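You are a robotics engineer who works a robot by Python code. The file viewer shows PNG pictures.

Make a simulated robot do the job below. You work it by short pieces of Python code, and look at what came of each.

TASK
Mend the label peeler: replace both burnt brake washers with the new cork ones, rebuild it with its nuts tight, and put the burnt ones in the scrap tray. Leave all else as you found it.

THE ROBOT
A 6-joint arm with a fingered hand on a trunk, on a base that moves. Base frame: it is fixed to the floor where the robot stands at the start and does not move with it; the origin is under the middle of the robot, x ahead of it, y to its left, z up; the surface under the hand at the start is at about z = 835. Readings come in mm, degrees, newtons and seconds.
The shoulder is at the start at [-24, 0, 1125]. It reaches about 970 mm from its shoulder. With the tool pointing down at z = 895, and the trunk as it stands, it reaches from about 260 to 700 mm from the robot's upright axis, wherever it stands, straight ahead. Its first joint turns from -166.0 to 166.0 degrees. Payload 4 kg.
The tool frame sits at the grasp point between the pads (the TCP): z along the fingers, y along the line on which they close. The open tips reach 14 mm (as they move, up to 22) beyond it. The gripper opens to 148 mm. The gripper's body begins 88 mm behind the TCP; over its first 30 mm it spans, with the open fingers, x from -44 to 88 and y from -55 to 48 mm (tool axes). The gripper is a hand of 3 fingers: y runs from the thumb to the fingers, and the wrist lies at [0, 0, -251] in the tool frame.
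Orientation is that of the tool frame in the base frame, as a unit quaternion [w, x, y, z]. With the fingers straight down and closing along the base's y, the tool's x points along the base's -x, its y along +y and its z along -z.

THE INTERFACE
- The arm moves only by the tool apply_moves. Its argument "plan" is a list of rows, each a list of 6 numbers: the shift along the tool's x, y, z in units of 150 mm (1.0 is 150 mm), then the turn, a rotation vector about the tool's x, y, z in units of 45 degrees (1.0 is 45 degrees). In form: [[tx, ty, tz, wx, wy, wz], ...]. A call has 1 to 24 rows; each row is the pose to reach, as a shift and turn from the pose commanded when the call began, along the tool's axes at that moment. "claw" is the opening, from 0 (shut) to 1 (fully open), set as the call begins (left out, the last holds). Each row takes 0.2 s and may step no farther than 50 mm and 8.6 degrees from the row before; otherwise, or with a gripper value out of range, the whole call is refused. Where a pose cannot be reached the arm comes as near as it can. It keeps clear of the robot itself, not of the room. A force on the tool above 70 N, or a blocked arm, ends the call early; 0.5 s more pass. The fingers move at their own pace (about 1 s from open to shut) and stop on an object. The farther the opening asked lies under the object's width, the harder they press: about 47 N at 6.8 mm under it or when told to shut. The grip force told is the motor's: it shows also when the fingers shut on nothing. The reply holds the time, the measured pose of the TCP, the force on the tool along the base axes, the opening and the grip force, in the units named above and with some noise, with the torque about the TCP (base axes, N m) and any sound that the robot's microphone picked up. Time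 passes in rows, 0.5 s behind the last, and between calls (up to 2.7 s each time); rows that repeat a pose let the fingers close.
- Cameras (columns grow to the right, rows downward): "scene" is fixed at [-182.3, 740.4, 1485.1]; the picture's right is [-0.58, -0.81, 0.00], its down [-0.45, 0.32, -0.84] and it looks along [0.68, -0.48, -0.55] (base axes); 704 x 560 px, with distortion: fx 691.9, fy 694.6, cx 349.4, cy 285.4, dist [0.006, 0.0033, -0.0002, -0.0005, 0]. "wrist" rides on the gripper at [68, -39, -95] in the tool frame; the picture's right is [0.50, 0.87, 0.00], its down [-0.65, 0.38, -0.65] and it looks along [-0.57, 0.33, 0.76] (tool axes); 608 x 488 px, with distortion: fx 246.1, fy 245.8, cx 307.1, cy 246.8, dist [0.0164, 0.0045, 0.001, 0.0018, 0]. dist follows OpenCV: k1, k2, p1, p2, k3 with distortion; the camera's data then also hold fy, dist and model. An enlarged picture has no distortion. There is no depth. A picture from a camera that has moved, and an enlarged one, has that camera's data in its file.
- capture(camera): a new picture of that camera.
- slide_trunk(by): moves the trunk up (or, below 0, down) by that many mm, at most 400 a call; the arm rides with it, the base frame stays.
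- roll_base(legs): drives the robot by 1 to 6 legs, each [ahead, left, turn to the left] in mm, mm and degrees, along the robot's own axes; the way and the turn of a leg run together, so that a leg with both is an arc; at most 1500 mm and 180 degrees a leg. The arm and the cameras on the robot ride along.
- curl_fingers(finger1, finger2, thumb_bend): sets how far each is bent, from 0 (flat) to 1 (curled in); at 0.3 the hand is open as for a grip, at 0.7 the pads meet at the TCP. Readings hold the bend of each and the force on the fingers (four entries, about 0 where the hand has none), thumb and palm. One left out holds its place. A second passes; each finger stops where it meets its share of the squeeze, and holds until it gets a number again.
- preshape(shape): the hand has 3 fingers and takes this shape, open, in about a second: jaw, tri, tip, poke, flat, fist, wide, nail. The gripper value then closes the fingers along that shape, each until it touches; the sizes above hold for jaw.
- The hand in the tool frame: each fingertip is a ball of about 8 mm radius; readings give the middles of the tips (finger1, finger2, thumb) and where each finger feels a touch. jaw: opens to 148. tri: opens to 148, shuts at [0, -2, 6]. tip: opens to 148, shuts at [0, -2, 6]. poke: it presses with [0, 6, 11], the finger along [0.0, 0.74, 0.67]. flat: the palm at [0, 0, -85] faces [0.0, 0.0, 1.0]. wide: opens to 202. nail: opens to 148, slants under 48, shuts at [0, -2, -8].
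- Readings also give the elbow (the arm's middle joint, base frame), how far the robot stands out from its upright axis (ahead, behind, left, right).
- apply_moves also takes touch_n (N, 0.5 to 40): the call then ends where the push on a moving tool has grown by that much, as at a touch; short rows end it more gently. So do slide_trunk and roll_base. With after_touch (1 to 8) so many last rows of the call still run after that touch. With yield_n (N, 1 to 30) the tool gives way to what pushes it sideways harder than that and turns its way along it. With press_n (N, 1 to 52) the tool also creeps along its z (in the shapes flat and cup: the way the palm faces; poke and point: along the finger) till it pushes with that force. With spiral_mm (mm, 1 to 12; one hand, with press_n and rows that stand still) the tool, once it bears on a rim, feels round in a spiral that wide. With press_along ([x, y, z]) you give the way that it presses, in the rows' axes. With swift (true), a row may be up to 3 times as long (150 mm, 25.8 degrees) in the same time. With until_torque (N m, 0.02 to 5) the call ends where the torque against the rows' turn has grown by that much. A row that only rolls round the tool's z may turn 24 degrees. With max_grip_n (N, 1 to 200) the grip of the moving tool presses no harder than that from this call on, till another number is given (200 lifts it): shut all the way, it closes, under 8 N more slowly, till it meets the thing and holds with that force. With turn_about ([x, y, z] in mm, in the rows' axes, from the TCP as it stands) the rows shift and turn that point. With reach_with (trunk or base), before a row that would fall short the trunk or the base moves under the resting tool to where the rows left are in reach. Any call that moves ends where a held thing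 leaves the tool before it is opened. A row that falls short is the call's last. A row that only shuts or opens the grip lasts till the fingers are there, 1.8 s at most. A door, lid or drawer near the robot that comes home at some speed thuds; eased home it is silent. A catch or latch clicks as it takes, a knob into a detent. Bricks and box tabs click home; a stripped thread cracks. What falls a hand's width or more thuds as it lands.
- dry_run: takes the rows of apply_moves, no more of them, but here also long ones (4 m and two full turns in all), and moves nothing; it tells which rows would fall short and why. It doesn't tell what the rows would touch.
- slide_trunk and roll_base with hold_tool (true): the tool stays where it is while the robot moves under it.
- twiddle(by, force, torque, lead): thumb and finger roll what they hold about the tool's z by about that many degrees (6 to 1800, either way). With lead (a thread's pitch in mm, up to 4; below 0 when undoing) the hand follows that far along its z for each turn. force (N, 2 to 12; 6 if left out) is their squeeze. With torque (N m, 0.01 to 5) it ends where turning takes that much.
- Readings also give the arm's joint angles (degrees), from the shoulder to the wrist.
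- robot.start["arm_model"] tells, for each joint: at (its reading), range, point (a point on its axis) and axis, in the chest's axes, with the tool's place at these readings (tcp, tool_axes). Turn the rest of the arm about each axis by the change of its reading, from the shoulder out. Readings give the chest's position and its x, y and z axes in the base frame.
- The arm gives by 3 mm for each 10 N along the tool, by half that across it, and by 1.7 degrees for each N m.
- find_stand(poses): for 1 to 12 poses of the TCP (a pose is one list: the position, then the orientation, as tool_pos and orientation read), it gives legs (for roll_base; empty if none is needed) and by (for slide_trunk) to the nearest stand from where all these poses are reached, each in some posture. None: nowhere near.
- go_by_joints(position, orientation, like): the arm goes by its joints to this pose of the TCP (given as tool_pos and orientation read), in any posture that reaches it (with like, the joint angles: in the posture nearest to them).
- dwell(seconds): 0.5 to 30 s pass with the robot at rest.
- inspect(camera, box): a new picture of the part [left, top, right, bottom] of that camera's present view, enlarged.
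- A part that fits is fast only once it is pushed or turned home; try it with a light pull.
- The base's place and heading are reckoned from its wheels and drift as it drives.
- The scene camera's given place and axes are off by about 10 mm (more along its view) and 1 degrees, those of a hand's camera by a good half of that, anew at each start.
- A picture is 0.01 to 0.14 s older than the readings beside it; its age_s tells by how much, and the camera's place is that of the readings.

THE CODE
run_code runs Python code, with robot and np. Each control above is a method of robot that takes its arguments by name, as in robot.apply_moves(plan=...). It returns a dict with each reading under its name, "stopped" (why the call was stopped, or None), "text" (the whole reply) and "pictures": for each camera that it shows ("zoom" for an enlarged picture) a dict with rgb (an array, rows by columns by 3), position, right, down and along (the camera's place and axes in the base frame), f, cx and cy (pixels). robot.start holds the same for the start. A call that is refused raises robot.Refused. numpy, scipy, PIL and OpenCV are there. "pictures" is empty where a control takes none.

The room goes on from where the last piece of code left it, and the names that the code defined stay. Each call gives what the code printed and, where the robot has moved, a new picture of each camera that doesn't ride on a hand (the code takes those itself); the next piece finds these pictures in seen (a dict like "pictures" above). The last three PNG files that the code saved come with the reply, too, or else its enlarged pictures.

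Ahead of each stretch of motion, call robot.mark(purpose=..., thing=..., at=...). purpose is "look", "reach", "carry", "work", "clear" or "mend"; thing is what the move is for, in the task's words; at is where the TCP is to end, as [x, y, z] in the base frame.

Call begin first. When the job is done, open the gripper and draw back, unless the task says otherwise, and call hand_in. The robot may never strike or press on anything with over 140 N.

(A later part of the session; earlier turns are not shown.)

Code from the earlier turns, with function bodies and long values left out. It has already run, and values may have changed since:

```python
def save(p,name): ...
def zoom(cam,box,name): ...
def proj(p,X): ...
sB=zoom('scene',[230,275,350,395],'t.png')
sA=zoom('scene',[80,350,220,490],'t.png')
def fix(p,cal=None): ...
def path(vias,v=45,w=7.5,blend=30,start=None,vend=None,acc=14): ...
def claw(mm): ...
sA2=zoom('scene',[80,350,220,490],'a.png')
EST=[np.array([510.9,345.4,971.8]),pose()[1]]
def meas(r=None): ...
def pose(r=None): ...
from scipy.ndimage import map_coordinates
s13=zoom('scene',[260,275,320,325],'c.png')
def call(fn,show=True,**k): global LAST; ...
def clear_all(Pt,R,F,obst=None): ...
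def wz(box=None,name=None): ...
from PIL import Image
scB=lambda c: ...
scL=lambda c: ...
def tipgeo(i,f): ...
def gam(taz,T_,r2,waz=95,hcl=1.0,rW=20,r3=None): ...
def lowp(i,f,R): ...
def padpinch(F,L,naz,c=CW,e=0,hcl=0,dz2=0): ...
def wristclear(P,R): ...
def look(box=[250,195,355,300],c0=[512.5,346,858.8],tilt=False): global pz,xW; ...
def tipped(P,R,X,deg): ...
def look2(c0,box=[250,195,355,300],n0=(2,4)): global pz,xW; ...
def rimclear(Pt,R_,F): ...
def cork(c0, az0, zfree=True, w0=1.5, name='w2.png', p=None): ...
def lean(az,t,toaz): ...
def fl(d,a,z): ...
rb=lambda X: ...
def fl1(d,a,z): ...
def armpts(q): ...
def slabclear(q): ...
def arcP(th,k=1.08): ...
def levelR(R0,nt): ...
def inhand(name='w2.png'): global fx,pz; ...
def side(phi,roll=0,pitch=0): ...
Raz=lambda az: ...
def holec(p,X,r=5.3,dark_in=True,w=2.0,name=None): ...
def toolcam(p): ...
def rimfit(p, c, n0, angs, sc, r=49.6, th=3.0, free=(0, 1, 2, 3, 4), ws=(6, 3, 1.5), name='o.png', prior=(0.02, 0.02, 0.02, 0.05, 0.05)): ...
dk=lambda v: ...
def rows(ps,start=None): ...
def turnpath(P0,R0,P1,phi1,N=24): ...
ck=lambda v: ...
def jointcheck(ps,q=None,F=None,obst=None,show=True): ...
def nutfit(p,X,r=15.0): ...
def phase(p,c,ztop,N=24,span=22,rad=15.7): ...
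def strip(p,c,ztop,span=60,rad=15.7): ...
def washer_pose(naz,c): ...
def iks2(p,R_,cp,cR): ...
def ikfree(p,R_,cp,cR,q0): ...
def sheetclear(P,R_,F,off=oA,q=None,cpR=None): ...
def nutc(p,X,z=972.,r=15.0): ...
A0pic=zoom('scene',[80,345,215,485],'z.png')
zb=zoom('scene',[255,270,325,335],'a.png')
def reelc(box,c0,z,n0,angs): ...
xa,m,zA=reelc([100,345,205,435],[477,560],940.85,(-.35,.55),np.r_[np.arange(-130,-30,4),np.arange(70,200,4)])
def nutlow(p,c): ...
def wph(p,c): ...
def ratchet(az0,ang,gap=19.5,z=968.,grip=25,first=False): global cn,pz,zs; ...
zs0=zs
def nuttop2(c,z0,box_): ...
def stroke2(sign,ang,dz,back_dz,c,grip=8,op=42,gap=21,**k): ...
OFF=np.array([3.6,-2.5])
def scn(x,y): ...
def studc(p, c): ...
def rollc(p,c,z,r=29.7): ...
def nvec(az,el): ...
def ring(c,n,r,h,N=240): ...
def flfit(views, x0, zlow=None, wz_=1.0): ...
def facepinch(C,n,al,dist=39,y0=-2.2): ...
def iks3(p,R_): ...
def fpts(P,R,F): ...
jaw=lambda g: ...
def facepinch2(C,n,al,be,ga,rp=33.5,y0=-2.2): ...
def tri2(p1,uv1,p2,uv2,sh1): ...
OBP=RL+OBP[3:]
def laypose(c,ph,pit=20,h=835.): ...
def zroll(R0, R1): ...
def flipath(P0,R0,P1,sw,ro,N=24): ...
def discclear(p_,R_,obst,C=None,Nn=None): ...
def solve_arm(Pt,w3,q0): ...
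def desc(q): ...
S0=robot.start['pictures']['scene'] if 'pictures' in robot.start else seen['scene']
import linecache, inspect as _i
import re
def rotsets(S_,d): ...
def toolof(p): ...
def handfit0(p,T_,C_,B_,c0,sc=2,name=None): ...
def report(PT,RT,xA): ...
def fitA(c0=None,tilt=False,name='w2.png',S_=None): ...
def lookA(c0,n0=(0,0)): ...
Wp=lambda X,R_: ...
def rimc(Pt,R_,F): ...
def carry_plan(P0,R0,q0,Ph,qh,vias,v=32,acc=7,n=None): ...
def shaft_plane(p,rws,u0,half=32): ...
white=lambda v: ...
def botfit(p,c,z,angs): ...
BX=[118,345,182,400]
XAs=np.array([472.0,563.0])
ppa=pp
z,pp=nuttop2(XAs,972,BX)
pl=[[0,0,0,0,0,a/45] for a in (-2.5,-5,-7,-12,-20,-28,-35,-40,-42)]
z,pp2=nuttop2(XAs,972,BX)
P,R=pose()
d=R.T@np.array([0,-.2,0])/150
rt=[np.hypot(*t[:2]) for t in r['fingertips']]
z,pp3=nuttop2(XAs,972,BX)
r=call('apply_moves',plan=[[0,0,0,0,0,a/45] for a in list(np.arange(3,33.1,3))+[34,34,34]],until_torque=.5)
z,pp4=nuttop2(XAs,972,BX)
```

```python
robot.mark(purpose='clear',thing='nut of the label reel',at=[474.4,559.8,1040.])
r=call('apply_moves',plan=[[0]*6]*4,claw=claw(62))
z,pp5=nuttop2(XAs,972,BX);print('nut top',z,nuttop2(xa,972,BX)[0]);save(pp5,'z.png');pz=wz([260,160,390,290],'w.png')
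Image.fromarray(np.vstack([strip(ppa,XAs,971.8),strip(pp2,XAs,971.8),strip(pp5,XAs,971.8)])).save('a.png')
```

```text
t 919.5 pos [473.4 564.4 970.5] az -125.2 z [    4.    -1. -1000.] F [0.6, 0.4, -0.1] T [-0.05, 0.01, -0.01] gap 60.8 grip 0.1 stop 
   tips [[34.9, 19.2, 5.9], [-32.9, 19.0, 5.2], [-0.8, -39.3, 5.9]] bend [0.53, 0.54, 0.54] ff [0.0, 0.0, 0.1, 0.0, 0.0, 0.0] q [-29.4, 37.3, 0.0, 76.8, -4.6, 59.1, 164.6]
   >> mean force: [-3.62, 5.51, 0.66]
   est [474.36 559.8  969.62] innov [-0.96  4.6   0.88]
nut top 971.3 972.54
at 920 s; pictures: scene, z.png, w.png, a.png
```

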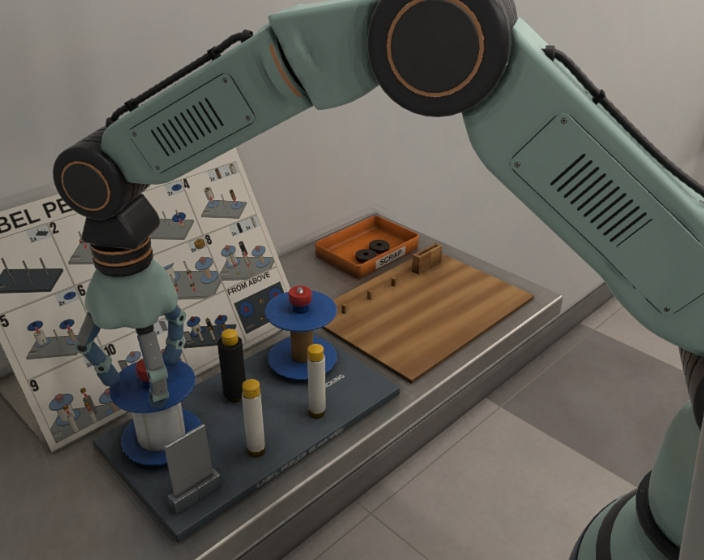

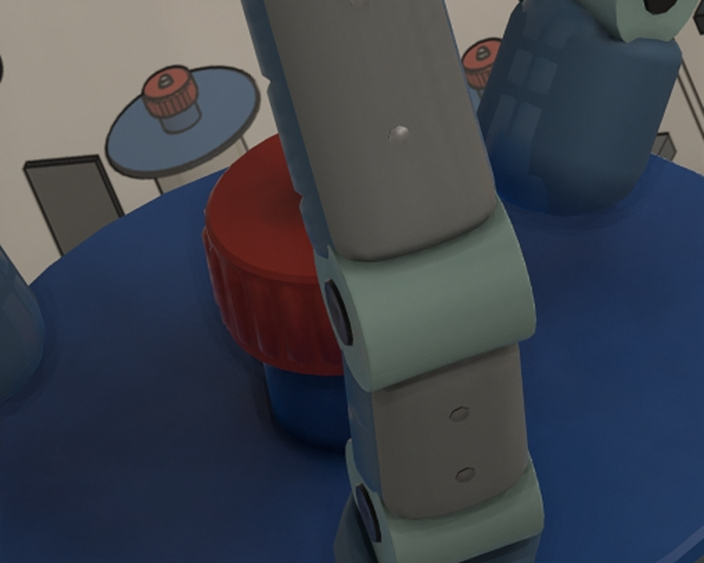

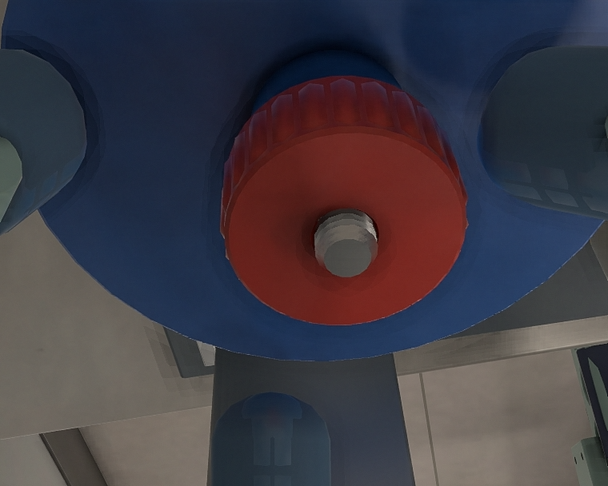

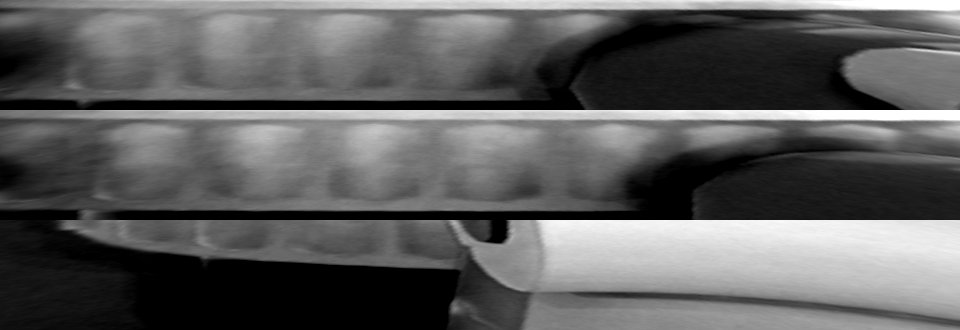

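```python
EST[0],EST[1]=meas()
P,R=pose()
print(min(clear_all(P,R,jaw(61),[(nutc(pz,P+[6,-8,0],971.7),972,16)])))
ps=path([(P+[2,-3,30],R,8),(P+[2,-3,62],R)],v=18,acc=8)
r=call('apply_moves',plan=rows(ps))
pp6=robot.inspect(camera='scene',box=[120,342,184,397])['pictures']['zoom'];save(pp6,'z.png')
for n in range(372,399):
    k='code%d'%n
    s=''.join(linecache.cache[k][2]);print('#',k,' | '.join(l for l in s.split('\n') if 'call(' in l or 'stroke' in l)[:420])
```

```text
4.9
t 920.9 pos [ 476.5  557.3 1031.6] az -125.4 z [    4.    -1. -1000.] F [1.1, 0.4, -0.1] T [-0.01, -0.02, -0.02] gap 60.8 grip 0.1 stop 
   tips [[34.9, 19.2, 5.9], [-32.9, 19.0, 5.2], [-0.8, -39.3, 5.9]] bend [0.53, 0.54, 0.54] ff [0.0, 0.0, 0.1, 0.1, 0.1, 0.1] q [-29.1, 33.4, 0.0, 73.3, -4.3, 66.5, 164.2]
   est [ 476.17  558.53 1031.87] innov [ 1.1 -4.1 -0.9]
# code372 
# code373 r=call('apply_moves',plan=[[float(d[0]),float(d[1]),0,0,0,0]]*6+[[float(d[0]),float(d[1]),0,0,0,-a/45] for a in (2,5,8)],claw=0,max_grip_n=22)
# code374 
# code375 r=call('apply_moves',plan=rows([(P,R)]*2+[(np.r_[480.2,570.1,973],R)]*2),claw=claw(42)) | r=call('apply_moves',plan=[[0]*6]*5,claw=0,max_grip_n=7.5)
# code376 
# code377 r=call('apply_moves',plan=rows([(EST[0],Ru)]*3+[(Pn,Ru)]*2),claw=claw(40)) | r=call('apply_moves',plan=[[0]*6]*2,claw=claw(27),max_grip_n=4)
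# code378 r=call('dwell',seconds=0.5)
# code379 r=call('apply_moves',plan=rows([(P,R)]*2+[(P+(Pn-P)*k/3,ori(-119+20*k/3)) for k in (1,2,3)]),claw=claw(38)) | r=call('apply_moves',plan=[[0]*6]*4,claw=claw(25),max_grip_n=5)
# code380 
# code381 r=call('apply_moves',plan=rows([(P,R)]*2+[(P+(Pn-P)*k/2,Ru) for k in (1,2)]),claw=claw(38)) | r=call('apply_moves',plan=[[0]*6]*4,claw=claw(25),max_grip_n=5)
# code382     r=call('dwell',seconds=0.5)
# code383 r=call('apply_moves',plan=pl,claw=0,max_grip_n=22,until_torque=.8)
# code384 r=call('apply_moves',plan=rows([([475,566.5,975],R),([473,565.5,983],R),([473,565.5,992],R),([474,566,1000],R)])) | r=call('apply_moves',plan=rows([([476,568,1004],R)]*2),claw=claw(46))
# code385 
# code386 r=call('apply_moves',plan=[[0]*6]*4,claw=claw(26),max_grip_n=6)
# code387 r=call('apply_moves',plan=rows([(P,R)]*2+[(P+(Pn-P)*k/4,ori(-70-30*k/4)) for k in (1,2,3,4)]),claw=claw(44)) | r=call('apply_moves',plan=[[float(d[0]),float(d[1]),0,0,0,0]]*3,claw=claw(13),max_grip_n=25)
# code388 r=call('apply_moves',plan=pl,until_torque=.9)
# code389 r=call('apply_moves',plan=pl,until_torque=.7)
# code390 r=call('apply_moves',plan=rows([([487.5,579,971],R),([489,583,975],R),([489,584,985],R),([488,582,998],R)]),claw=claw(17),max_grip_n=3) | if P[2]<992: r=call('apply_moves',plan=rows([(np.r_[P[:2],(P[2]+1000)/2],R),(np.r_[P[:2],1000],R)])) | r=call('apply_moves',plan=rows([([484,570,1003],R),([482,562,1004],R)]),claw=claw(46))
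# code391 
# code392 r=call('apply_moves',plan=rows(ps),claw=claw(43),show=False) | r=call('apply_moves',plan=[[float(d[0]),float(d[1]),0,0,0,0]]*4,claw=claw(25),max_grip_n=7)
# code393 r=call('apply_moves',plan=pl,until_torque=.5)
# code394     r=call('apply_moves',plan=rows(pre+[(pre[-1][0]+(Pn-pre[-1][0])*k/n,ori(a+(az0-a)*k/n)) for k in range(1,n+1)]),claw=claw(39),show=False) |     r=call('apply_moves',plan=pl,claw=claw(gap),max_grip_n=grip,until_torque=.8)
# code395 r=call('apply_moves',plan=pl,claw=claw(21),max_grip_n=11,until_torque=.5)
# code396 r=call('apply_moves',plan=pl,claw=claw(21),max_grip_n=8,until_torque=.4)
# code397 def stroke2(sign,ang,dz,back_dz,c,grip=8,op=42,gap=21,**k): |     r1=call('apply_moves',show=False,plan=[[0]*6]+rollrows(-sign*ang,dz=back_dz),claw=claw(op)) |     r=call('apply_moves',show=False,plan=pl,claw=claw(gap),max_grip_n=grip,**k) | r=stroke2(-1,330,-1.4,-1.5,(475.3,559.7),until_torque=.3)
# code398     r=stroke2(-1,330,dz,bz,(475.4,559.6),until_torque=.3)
at 921 s; pictures: scene, z.png
```

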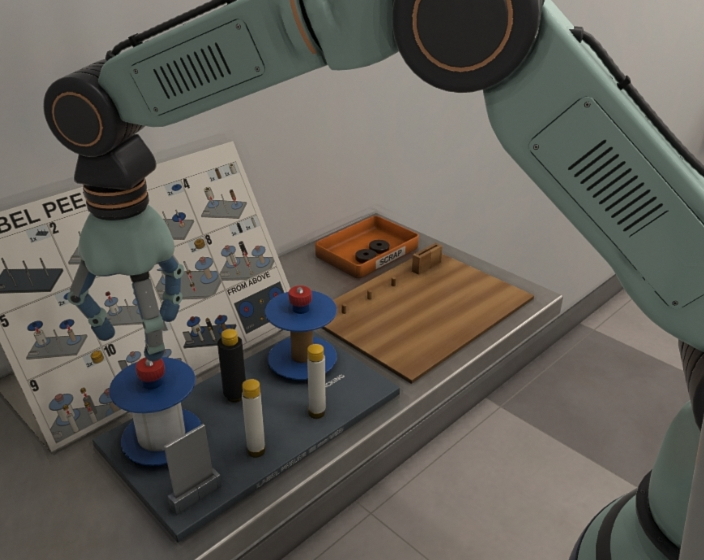

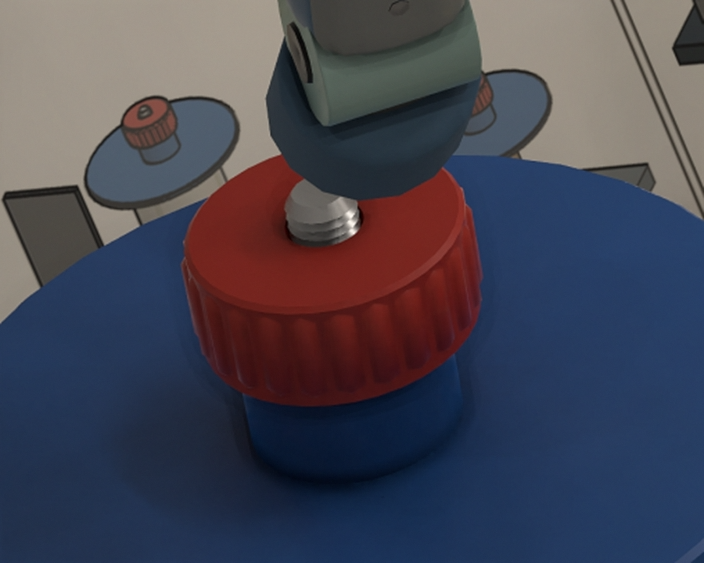

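```python
def gray(p): return p['rgb'].astype(np.float32).mean(2)
def reg(a,b,box,g0):
    x0,y0,x1,y1=box;T=a[y0:y1,x0:x1]
    from scipy.optimize import minimize
    yy,xx=np.mgrid[y0:y1,x0:x1].astype(float)
    def c(d):
        S=map_coordinates(b,[yy+d[1],xx+d[0]],order=3);return -np.corrcoef(S.ravel(),T.ravel())[0,1]
    best=min((minimize(c,np.array(g0)+o,method='Nelder-Mead',options=dict(xatol=.01,fatol=1e-6,initial_simplex=np.array(g0)+o+np.array([[0,0],[1,0],[0,1.]]))) for o in ([0,0],[0,2],[0,-2])),key=lambda s:s.fun);return best.x.round(2),round(-best.fun,3)
redch=lambda p:(p['rgb'][...,0].astype(np.float32)-p['rgb'][...,2])
grn=lambda p:p['rgb'][...,1].astype(np.float32)
print(pp2['f'],pp6['f'],ppa['f'])
for nm,q,g0 in (('before last 27 deg',ppa,(0,0)),('now',pp6,(-3,-22))):
    print(nm,'stud',reg(grn(pp2),grn(q),(296,232,358,258),g0),'nut bottom',reg(redch(pp2),redch(q),(270,410,390,440),g0),'hole rim',reg(redch(pp2),redch(q),(285,252,368,280),g0),'hub foot',reg(gray(pp2),gray(q),(270,485,400,515),g0))
pB=robot.inspect(camera='scene',box=[268,272,332,327])['pictures']['zoom'];save(pB,'zb.png')
pzA=wz([275,120,375,200],'w.png')
from scipy.optimize import least_squares
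c6=nutc(pp6,np.array([477.5,558.]),971.7);print('nut A now (scene)',c6,'before',nutc(pp2,XAs,971.7))
Image.fromarray(np.vstack([strip(ppa,nutc(ppa,XAs,971.7),971.7),strip(pp2,nutc(pp2,XAs,971.7),971.7),strip(pp6,c6,971.7)])).save('a.png')
```

```text
7113.2 7113.2 7113.2
before last 27 deg stud (array([-0.04, -0.06]), np.float64(0.997)) nut bottom (array([-3.13, -0.22]), np.float64(0.982)) hole rim (array([ 0.37, -0.4 ]), np.float64(0.997)) hub foot (array([-2.5 , -0.78]), np.float64(0.963))
now stud (array([ -3.76, -22.05]), np.float64(0.976)) nut bottom (array([ -3.41, -24.07]), np.float64(0.991)) hole rim (array([ -2.66, -22.69]), np.float64(0.989)) hub foot (array([ -5.51, -26.72]), np.float64(0.887))
nut A now (scene) [479.89 557.59] before [472.17 562.72]
at 921 s; pictures: zb.png, w.png, a.png
```

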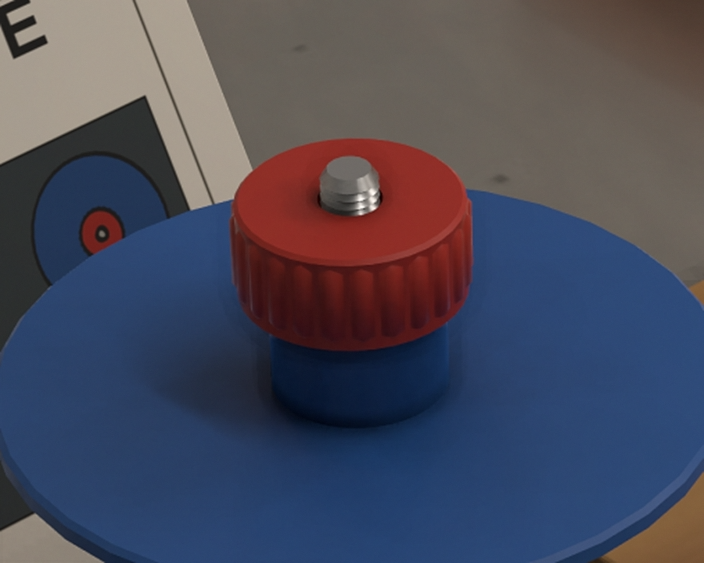

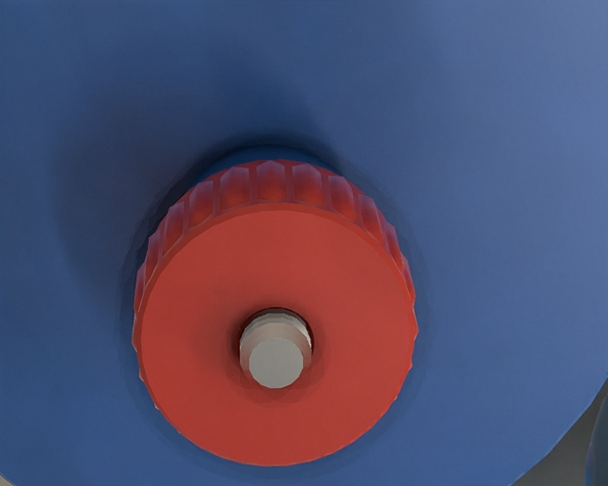

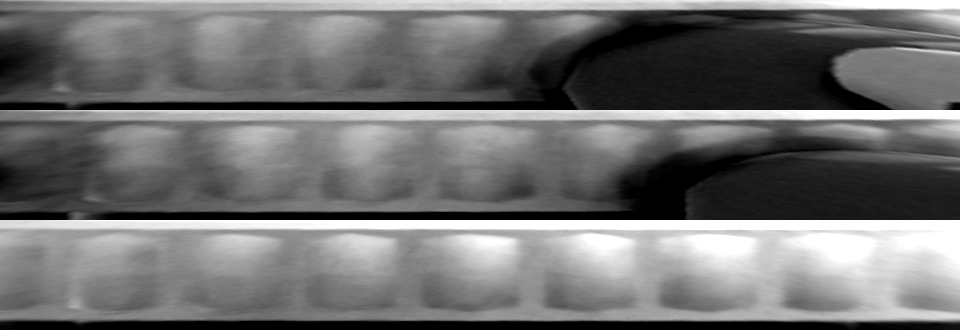

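```python
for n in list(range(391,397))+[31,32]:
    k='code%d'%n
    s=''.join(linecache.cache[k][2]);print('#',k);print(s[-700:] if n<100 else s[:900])
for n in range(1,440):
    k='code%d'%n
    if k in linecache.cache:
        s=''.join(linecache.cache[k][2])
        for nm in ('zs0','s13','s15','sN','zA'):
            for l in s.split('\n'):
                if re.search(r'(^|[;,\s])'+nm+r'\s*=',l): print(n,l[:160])
save(zs0,'a.png');save(s13,'b.png');save(zA,'c.png')
```

```text
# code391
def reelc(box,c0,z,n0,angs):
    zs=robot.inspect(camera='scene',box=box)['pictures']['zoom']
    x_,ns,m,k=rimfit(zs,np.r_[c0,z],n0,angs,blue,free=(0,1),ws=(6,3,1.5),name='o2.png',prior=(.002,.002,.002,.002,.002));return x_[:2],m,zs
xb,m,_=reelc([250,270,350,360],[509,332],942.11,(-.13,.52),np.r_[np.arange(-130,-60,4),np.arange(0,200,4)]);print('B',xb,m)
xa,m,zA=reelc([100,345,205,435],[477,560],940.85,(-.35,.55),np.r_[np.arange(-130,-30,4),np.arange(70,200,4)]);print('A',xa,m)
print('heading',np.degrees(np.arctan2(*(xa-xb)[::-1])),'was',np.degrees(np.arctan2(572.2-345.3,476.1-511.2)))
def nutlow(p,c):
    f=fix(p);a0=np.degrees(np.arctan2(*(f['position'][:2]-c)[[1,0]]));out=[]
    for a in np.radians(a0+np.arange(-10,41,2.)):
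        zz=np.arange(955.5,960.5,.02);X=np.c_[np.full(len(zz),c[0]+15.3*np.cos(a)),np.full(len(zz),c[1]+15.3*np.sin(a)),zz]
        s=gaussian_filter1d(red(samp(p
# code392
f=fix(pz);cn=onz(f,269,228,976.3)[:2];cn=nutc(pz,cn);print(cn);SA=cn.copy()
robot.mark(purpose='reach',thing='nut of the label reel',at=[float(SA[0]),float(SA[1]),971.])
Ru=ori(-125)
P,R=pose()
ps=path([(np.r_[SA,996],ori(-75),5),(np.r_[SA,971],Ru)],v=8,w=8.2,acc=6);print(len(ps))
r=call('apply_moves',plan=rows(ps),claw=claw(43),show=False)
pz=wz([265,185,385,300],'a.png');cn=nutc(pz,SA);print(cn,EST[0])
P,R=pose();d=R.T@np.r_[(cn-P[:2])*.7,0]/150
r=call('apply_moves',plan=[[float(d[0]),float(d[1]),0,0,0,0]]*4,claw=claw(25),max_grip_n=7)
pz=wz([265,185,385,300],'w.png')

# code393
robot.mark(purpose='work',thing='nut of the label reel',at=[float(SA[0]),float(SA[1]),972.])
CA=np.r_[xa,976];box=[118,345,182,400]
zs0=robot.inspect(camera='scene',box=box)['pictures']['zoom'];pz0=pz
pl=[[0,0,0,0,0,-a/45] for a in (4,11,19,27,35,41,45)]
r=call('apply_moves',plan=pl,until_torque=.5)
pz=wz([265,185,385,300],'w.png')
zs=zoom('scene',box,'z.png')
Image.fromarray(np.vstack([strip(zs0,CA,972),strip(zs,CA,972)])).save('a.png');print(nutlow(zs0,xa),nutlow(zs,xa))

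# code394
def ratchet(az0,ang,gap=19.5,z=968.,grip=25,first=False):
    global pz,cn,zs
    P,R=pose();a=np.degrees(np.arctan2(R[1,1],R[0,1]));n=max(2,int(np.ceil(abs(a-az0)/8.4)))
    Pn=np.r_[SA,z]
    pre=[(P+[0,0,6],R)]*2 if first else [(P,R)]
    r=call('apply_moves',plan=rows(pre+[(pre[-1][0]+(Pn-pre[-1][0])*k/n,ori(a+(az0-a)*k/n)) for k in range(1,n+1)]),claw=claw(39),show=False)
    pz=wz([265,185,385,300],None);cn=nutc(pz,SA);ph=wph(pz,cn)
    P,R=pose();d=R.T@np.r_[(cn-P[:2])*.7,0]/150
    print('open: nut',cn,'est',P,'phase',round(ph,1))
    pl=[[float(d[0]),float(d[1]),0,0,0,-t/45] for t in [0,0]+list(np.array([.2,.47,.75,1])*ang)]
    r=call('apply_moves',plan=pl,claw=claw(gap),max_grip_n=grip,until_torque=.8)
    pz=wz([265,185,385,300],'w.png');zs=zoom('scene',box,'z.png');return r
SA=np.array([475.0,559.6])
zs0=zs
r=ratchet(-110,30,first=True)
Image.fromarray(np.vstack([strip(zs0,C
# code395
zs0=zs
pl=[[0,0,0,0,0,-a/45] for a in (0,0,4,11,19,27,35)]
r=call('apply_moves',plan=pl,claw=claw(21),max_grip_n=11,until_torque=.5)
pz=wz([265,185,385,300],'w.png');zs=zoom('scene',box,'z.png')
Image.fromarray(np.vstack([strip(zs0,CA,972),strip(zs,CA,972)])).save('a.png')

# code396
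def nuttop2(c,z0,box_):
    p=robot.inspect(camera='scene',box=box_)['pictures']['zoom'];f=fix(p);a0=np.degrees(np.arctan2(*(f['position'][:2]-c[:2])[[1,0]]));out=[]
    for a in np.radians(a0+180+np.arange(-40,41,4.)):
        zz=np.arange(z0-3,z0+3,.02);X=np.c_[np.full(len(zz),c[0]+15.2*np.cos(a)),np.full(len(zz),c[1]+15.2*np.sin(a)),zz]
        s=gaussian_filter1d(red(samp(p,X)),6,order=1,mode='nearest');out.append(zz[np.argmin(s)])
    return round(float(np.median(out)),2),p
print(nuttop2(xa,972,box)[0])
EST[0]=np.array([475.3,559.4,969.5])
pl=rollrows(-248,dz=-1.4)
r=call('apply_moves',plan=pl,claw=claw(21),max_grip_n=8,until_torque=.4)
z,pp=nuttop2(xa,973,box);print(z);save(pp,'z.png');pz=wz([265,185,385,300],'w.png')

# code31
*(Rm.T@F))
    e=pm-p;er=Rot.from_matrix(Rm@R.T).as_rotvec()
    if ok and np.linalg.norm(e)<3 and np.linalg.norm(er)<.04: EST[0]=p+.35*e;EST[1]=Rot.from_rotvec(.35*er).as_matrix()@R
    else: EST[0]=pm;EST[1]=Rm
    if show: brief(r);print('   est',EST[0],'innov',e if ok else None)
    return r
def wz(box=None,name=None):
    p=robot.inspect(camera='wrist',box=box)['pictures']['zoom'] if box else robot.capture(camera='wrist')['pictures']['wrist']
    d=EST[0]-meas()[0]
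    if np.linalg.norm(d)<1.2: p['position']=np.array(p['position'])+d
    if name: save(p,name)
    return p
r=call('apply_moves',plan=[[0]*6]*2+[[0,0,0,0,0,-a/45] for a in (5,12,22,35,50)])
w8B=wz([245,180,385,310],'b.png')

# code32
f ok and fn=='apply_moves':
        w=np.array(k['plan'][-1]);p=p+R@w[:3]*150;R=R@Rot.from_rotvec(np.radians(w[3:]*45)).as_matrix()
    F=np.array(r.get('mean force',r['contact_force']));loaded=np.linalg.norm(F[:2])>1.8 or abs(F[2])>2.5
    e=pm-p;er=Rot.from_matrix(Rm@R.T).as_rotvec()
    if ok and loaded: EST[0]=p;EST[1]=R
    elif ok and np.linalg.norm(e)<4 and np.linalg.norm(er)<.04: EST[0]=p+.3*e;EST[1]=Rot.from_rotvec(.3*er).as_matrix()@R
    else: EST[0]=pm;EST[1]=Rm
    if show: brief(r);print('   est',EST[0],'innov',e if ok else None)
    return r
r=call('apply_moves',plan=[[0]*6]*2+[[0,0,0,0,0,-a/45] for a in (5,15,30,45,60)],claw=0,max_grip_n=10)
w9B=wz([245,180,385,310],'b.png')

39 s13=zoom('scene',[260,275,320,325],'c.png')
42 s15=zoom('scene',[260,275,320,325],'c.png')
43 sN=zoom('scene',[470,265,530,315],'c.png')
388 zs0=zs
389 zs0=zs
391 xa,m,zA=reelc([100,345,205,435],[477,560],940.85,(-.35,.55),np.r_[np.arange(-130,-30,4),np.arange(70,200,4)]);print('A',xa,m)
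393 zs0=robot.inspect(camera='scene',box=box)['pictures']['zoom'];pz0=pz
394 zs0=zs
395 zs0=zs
at 921 s; pictures: a.png, b.png, c.png
```

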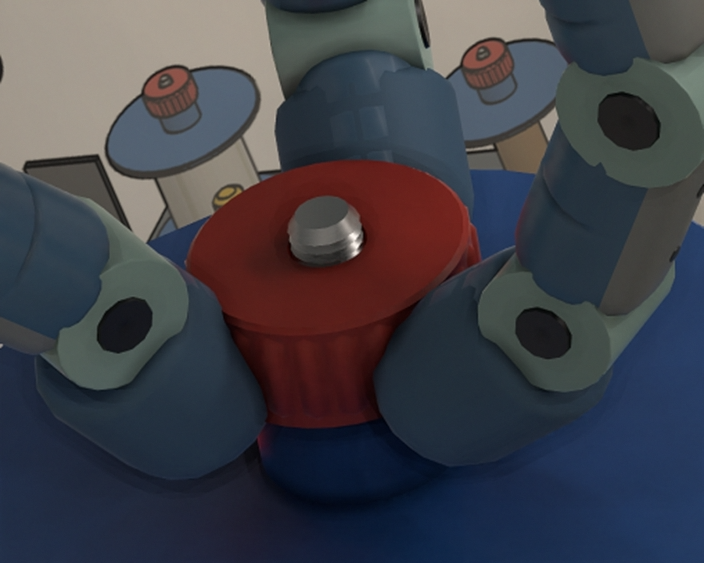

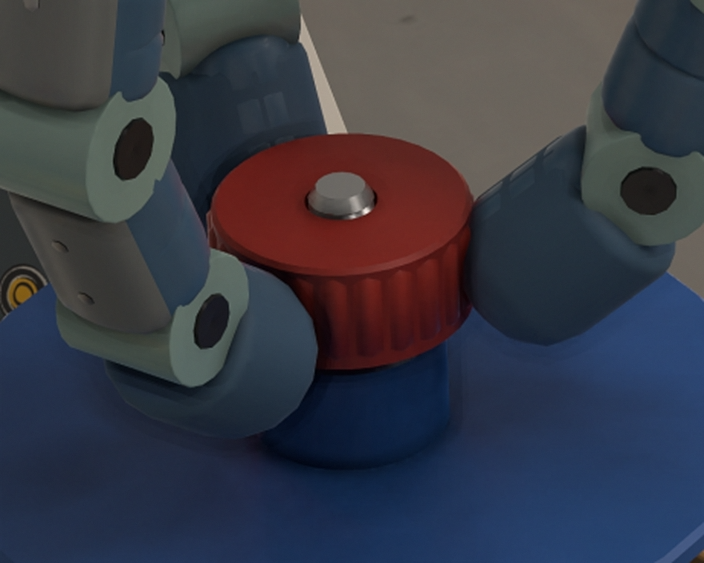

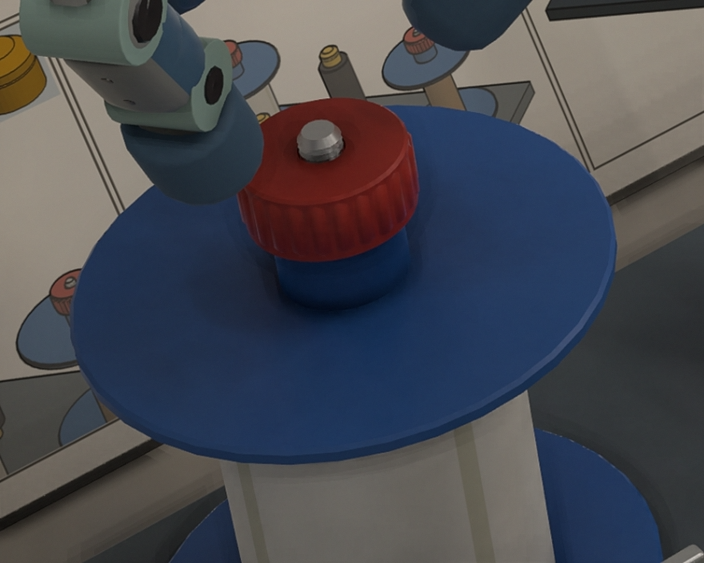

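```python
allp={k:v for k,v in globals().items() if isinstance(v,dict) and 'rgb' in v and 'f' in v and np.linalg.norm(np.array(v['position'])-[-182,740,1485])<3}
for k,v in allp.items():
    for nm,X in (('A',[477,572,972]),('B',[511,345,972])):
        u=np.ravel(proj(fix(v),np.array(X,float)));H,W=v['rgb'].shape[:2]
        if 20<u[0]<W-20 and 20<u[1]<H-20 and v['f']>1500: print(nm,k,round(v['f']),end=' ; ')
def resamp(p,ref):
    H,W=ref['rgb'].shape[:2];yy,xx=np.mgrid[0:H,0:W];D=np.array(ref['along'])[None,None]+((xx-ref['cx'])/ref['f'])[...,None]*np.array(ref['right'])+((yy-ref['cy'])/ref['f'])[...,None]*np.array(ref['down'])
    z=D@np.array(p['along']);u=p['cx']+p['f']*(D@np.array(p['right']))/z;v=p['cy']+p['f']*(D@np.array(p['down']))/z
    q=dict(ref);q['rgb']=np.stack([map_coordinates(p['rgb'][...,k].astype(float),[v,u],order=3,mode='nearest') for k in range(3)],-1).clip(0,255).astype(np.uint8);return q
zA2=resamp(zA,pp2)
print()
for nm,q in (('zs0',zs0),('zA',zA2),('ppa',ppa)):
    print(nm,'stud top',reg(grn(pp2),grn(q),(285,190,365,232),(0,0)),'hole rim',reg(redch(pp2),redch(q),(285,255,368,280),(0,-2)),'nut near top edge',reg(redch(pp2),redch(q),(275,318,370,345),(0,-2)),'bottom',reg(redch(pp2),redch(q),(285,418,370,440),(0,-2)))
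Image.fromarray(np.hstack([q['rgb'][140:460,170:500] for q in (zA2,zs0,pp2)])).resize((1485,480),Image.BICUBIC).save('a.png')
```

```text
B sB 3260 ; A sA 2795 ; B zb 6012 ; A q 7113 ; B sH2 2795 ; B s4 4062 ; A sA2 2795 ; B s5 3260 ; B s6 2793 ; B s10 3260 ; B s12 3260 ; B s13 7830 ; A pp 7113 ; B s15 7830 ; B s17 6093 ; B s18 4062 ; B s20 3260 ; B s22 3010 ; B s23 2795 ; B s24 3912 ; B s25 3912 ; B sF 2302 ; B s26 3912 ; B s27 3260 ; B s28 3008 ; B s29 3249 ; B _ 4346 ; B s36 3249 ; B s37 3249 ; B s52 3249 ; B s53 3249 ; B s54 3915 ; B s55 3915 ; B s57 3915 ; B s66 3249 ; B s73 4062 ; A s1 4174 ; A zs 5217 ; A ppa 7113 ; A A0pic 2797 ; A zs0 7113 ; A zA 4350 ; A zs2 1566 ; B zs2 1566 ; A pp2 7113 ; A pp3 7113 ; A pp4 7113 ; A pp5 7113 ; A pp6 7113 ; B pB 7113 ; 
zs0 stud top (array([ 0.16, -0.15]), np.float64(0.974)) hole rim (array([ 0.39, -2.4 ]), np.float64(0.993)) nut near top edge (array([-5.42, -1.45]), np.float64(0.962)) bottom (array([-1.56, -2.26]), np.float64(0.997))
zA stud top (array([-0.39, -0.39]), np.float64(0.976)) hole rim (array([ 2.21, -3.33]), np.float64(0.978)) nut near top edge (array([ 8.43, -3.99]), np.float64(0.85)) bottom (array([-0.21, -2.53]), np.float64(0.994))
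ppa stud top (array([-0.07,  0.04]), np.float64(0.988)) hole rim (array([ 0.49, -0.42]), np.float64(0.997)) nut near top edge (array([-5.4 ,  0.32]), np.float64(0.961)) bottom (array([-1.33, -0.29]), np.float64(0.995))
at 921 s; pictures: a.png
```

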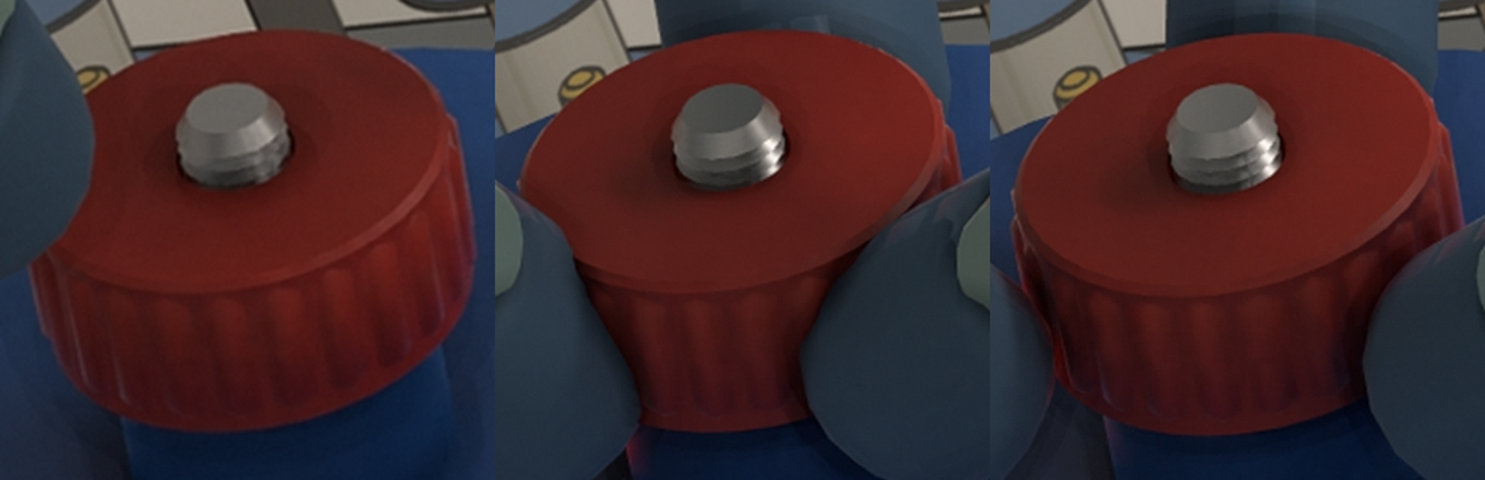

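```python
def virt(p,X,ppm=9.0):
    f=fix(p);a=np.array(X,float)-f['position'];d=np.linalg.norm(a);a/=d;r_=np.cross(a,[0,0,1]);r_/=np.linalg.norm(r_);dn=np.cross(a,r_)
    return resamp(f,dict(rgb=np.zeros((300,330,3)),along=a,right=r_,down=dn,f=ppm*d,cx=165,cy=130))
VA={}
for nm,p,c0 in (('sA',sA,[476.4,572.5]),('sA2',sA2,[476.4,572.5]),('A0pic',A0pic,[476.4,572.5]),('zA',zA,xa),('pp2',pp2,XAs),('now',pp6,c6),('B0',sB,[511.5,346.5]),('zb',zb,[511.5,346.5]),('Bnow',pB,[512,331])):
    c=nutc(p,np.array(c0,float),971.8);c=nutc(p,c,971.8);VA[nm]=virt(p,np.r_[c,971.8]);print(nm,c)
for ref,ls_ in (('pp2',('sA','sA2','A0pic','zA','now')),('Bnow',('B0','zb'))):
    for nm in ls_:
        a=reg(grn(VA[ref]),grn(VA[nm]),(130,72,200,112),(0,0));b=reg(redch(VA[ref]),redch(VA[nm]),(125,138,205,162),(0,0));c=reg(redch(VA[ref]),redch(VA[nm]),(120,278,210,299),(0,0))
        print(nm,'stud',a,'rim',b,'nut lower than ref by (mm)',round((b[0][1]-a[0][1])/7.2,2))
Image.fromarray(np.vstack([np.hstack([VA[k]['rgb'] for k in ks_]) for ks_ in (('sA','zA','pp2','now'),('B0','zb','Bnow','A0pic'))])).save('a.png')
```

```text
sA [477.01 570.22]
sA2 [476.46 572.58]
A0pic [476.32 572.65]
zA [472.31 562.7 ]
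pp2 [472.05 562.76]
now [479.74 557.65]
B0 [511.51 342.52]
zb [512.19 346.13]
Bnow [509.56 329.17]
sA stud (array([ 0.09, -0.  ]), np.float64(0.962)) rim (array([ 2.71, -2.05]), np.float64(0.967)) nut lower than ref by (mm) -0.28
sA2 stud (array([-0.09,  0.58]), np.float64(0.961)) rim (array([ 2.28, -1.52]), np.float64(0.976)) nut lower than ref by (mm) -0.29
A0pic stud (array([61.16, 12.47]), np.float64(0.711)) rim (array([54.26, 61.13]), np.float64(0.934)) nut lower than ref by (mm) 6.76
zA stud (array([0.1 , 1.14]), np.float64(0.983)) rim (array([ 2.03, -1.46]), np.float64(0.976)) nut lower than ref by (mm) -0.36
now stud (array([-4.37,  3.71]), np.float64(0.768)) rim (array([ 2.12, -1.45]), np.float64(0.992)) nut lower than ref by (mm) -0.72
numpy/lib/_function_base_impl.py:3065: RuntimeWarning: invalid value encountered in divide
  c /= stddev[:, None]
numpy/lib/_function_base_impl.py:3066: RuntimeWarning: invalid value encountered in divide
  c /= stddev[None, :]
B0 stud (array([1.17, 1.44]), np.float64(0.986)) rim (array([ 2.63, -0.29]), np.float64(0.989)) nut lower than ref by (mm) -0.24
zb stud (array([1.17, 0.01]), np.float64(0.998)) rim (array([1.29, 0.07]), np.float64(0.999)) nut lower than ref by (mm) 0.01
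at 921 s; pictures: a.png
```

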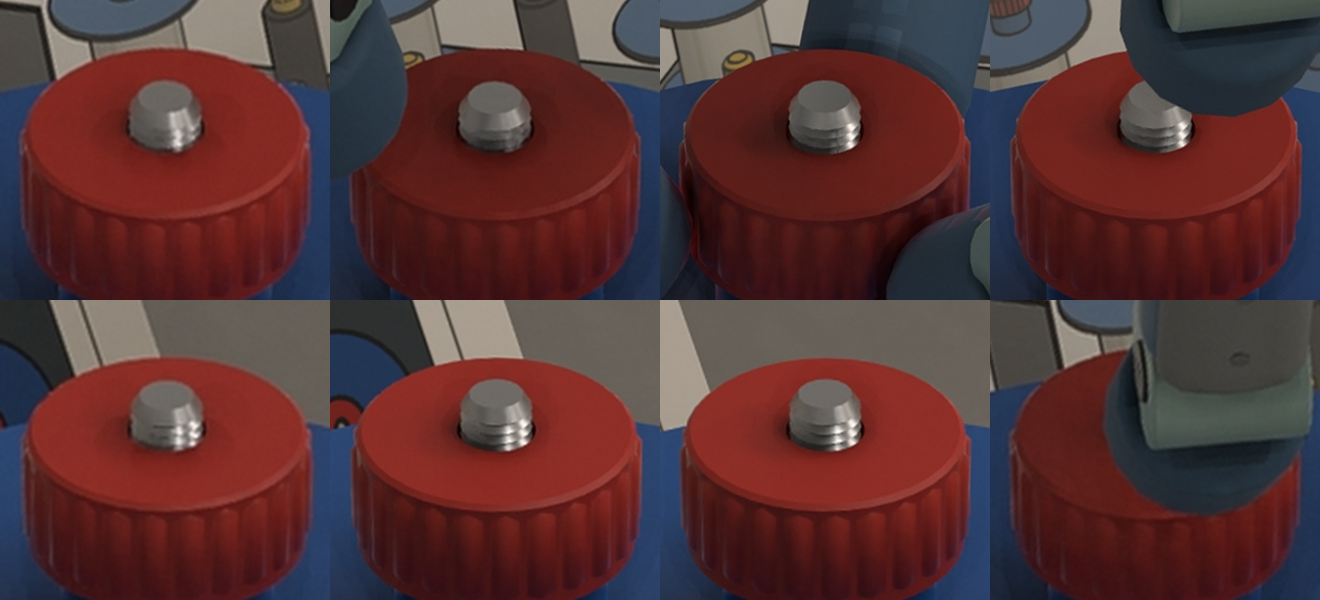

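```python
P,R=pose();Pe=np.array([400.,400,1135])
ps=path([(P+[-6,-6,55],R,30),(Pe,R)],v=36,acc=12);jointcheck(ps,F=jaw(148),obst=OBP);print([sheetclear(p_,R_,jaw(148),OFF)[0] for p_,R_ in ps])
robot.mark(purpose='clear',thing='label peeler',at=[float(v) for v in Pe])
r=call('apply_moves',plan=rows(ps),claw=1.0)
pA=robot.inspect(camera='scene',box=[120,342,184,397])['pictures']['zoom']
c=nutc(pA,c6,971.8);VA['now']=virt(pA,np.r_[c,971.8])
for ref in ('pp2','sA2'):
    a=reg(grn(VA[ref]),grn(VA['now']),(130,72,200,112),(0,0));b=reg(redch(VA[ref]),redch(VA['now']),(125,138,205,162),(0,0));print(ref,a,b,'lower by',round((b[0][1]-a[0][1])/7.2,2))
z1=zoom('scene',[80,270,420,545],'z1.png');z2=zoom('scene',[305,195,545,385],'z2.png');w=wz(None,'w.png')
```

```text
9 max joint step 6.4 err 0.0 clear 71.1 end [-19.   6.   0.  99.  -3.  68. 153.] min|q6| 68
[127, 139, 161, 182, 203, 224, 242, 254, 259]
t 923.1 pos [ 399.2  399.7 1136.8] az -125.4 z [    5.    -4. -1000.] F [0.7, -0.9, 0.8] T [0.01, 0.0, -0.02] gap 146.9 grip 0.0 stop 
   tips [[71.0, 41.4, 6.2], [-71.3, 41.2, 6.1], [0.1, -82.3, 6.8]] bend [0.3, 0.3, 0.31] ff [0.1, 0.0, 0.1, 0.0, 0.1, 0.0] q [-19.1, 5.7, 0.0, 98.8, -3.0, 68.2, 153.6]
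   est [ 399.44  399.79 1136.26] innov [-0.8 -0.3  1.8]
pp2 (array([ 0.18, -0.49]), np.float64(0.987)) (array([ 1.31, -0.68]), np.float64(0.991)) lower by -0.03
sA2 (array([ 0.28, -1.15]), np.float64(0.986)) (array([-0.73,  0.9 ]), np.float64(0.985)) lower by 0.28
at 923 s; pictures: scene, z1.png, z2.png, w.png
```

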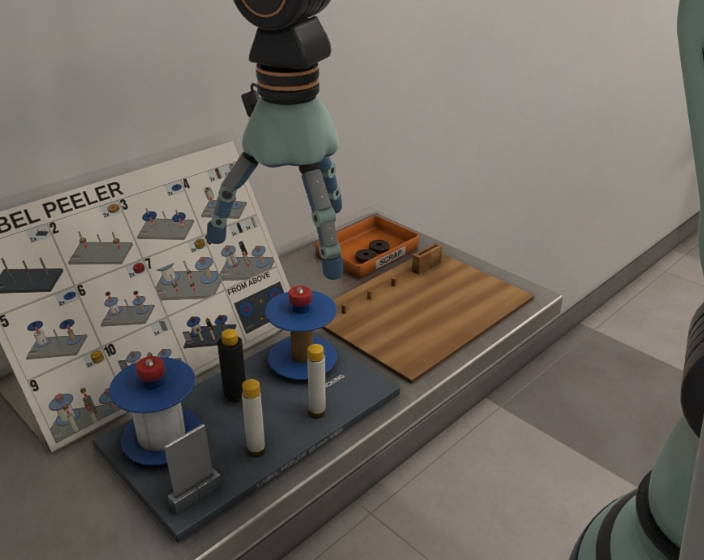

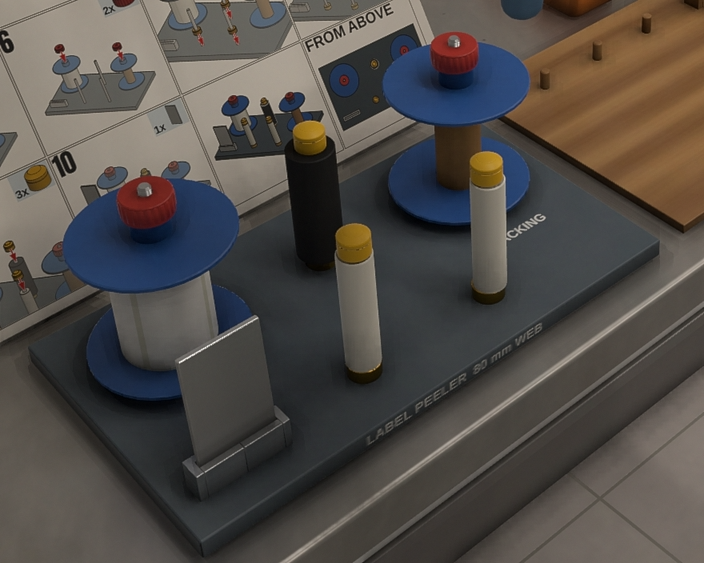

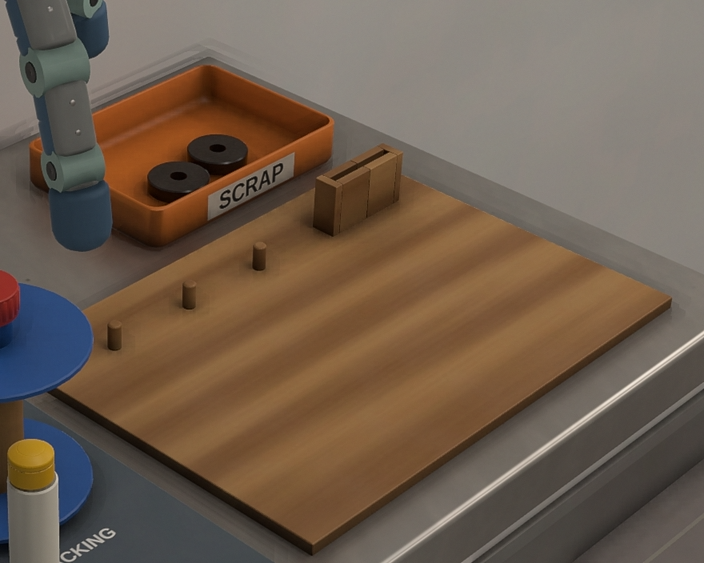

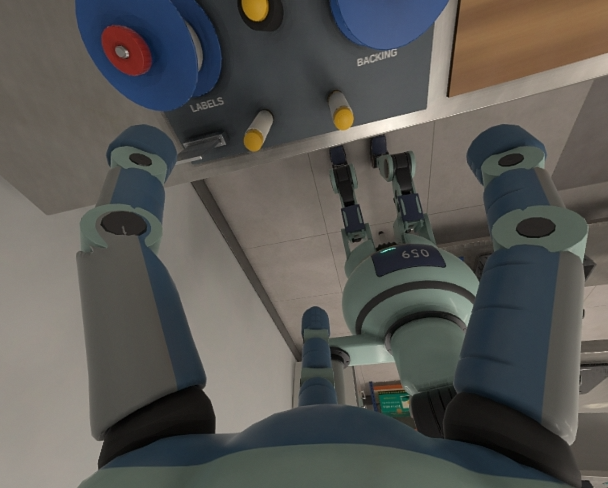

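```python
now=robot.capture(camera='scene')['pictures']['scene']
for nm,bx in (('tray',(385,215,422,250)),('board corner',(490,280,540,320)),('pegs',(360,272,402,305)),('holder',(408,238,446,278)),('sheet',(10,190,130,300)),('peel plate',(165,440,215,515))):
    print(nm,reg(gray(S0),gray(now),bx,(0,0) if nm!='peel plate' else (5,-6)))
Image.fromarray(np.hstack([S0['rgb'][180:560,0:560],now['rgb'][180:560,0:560]])).resize((1680,570),Image.BICUBIC).save('a.png')
```

```text
tray (array([ 0.17, -0.05]), np.float64(0.979))
board corner (array([ 0.06, -0.02]), np.float64(0.998))
pegs (array([-0.03,  0.06]), np.float64(0.907))
holder (array([ 0.03, -0.02]), np.float64(0.997))
sheet (array([ 0.01, -0.  ]), np.float64(0.993))
peel plate (array([ 6.56, -7.59]), np.float64(0.85))
at 923 s; pictures: a.png
```

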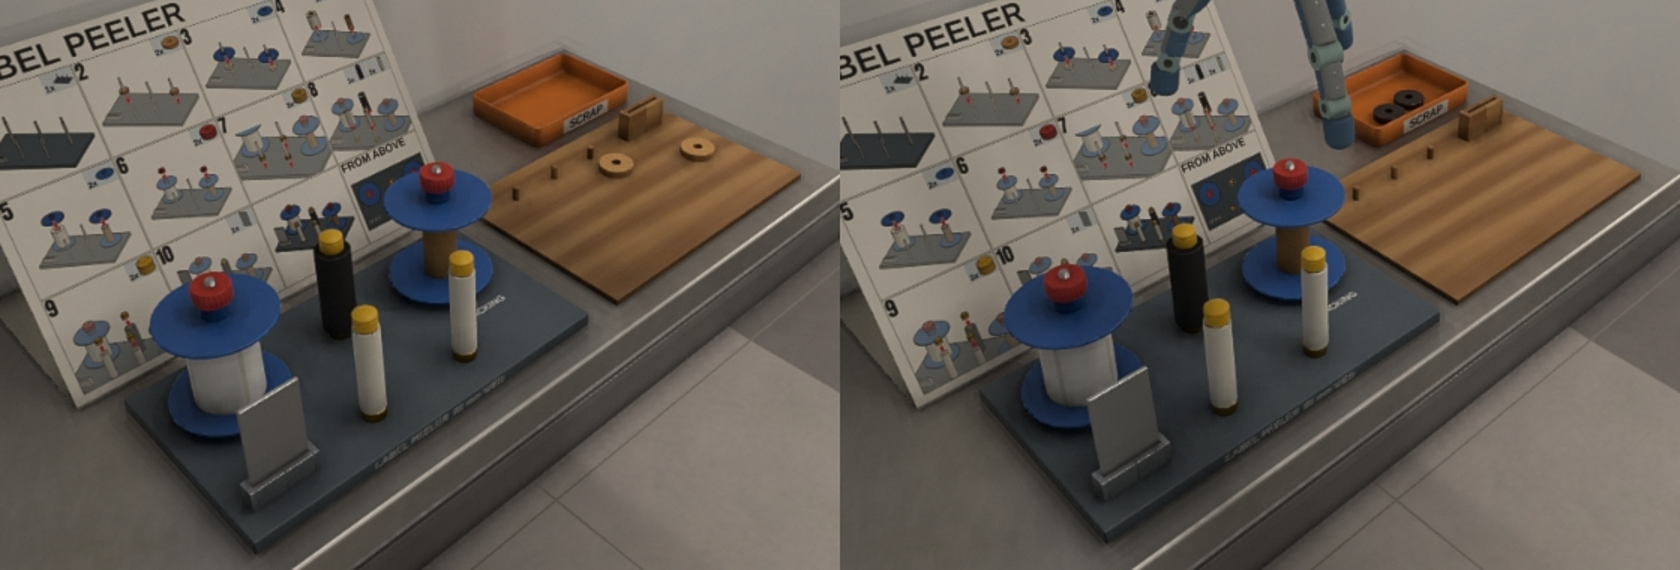

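Request:
hand_in()

```text
Handed in.
```

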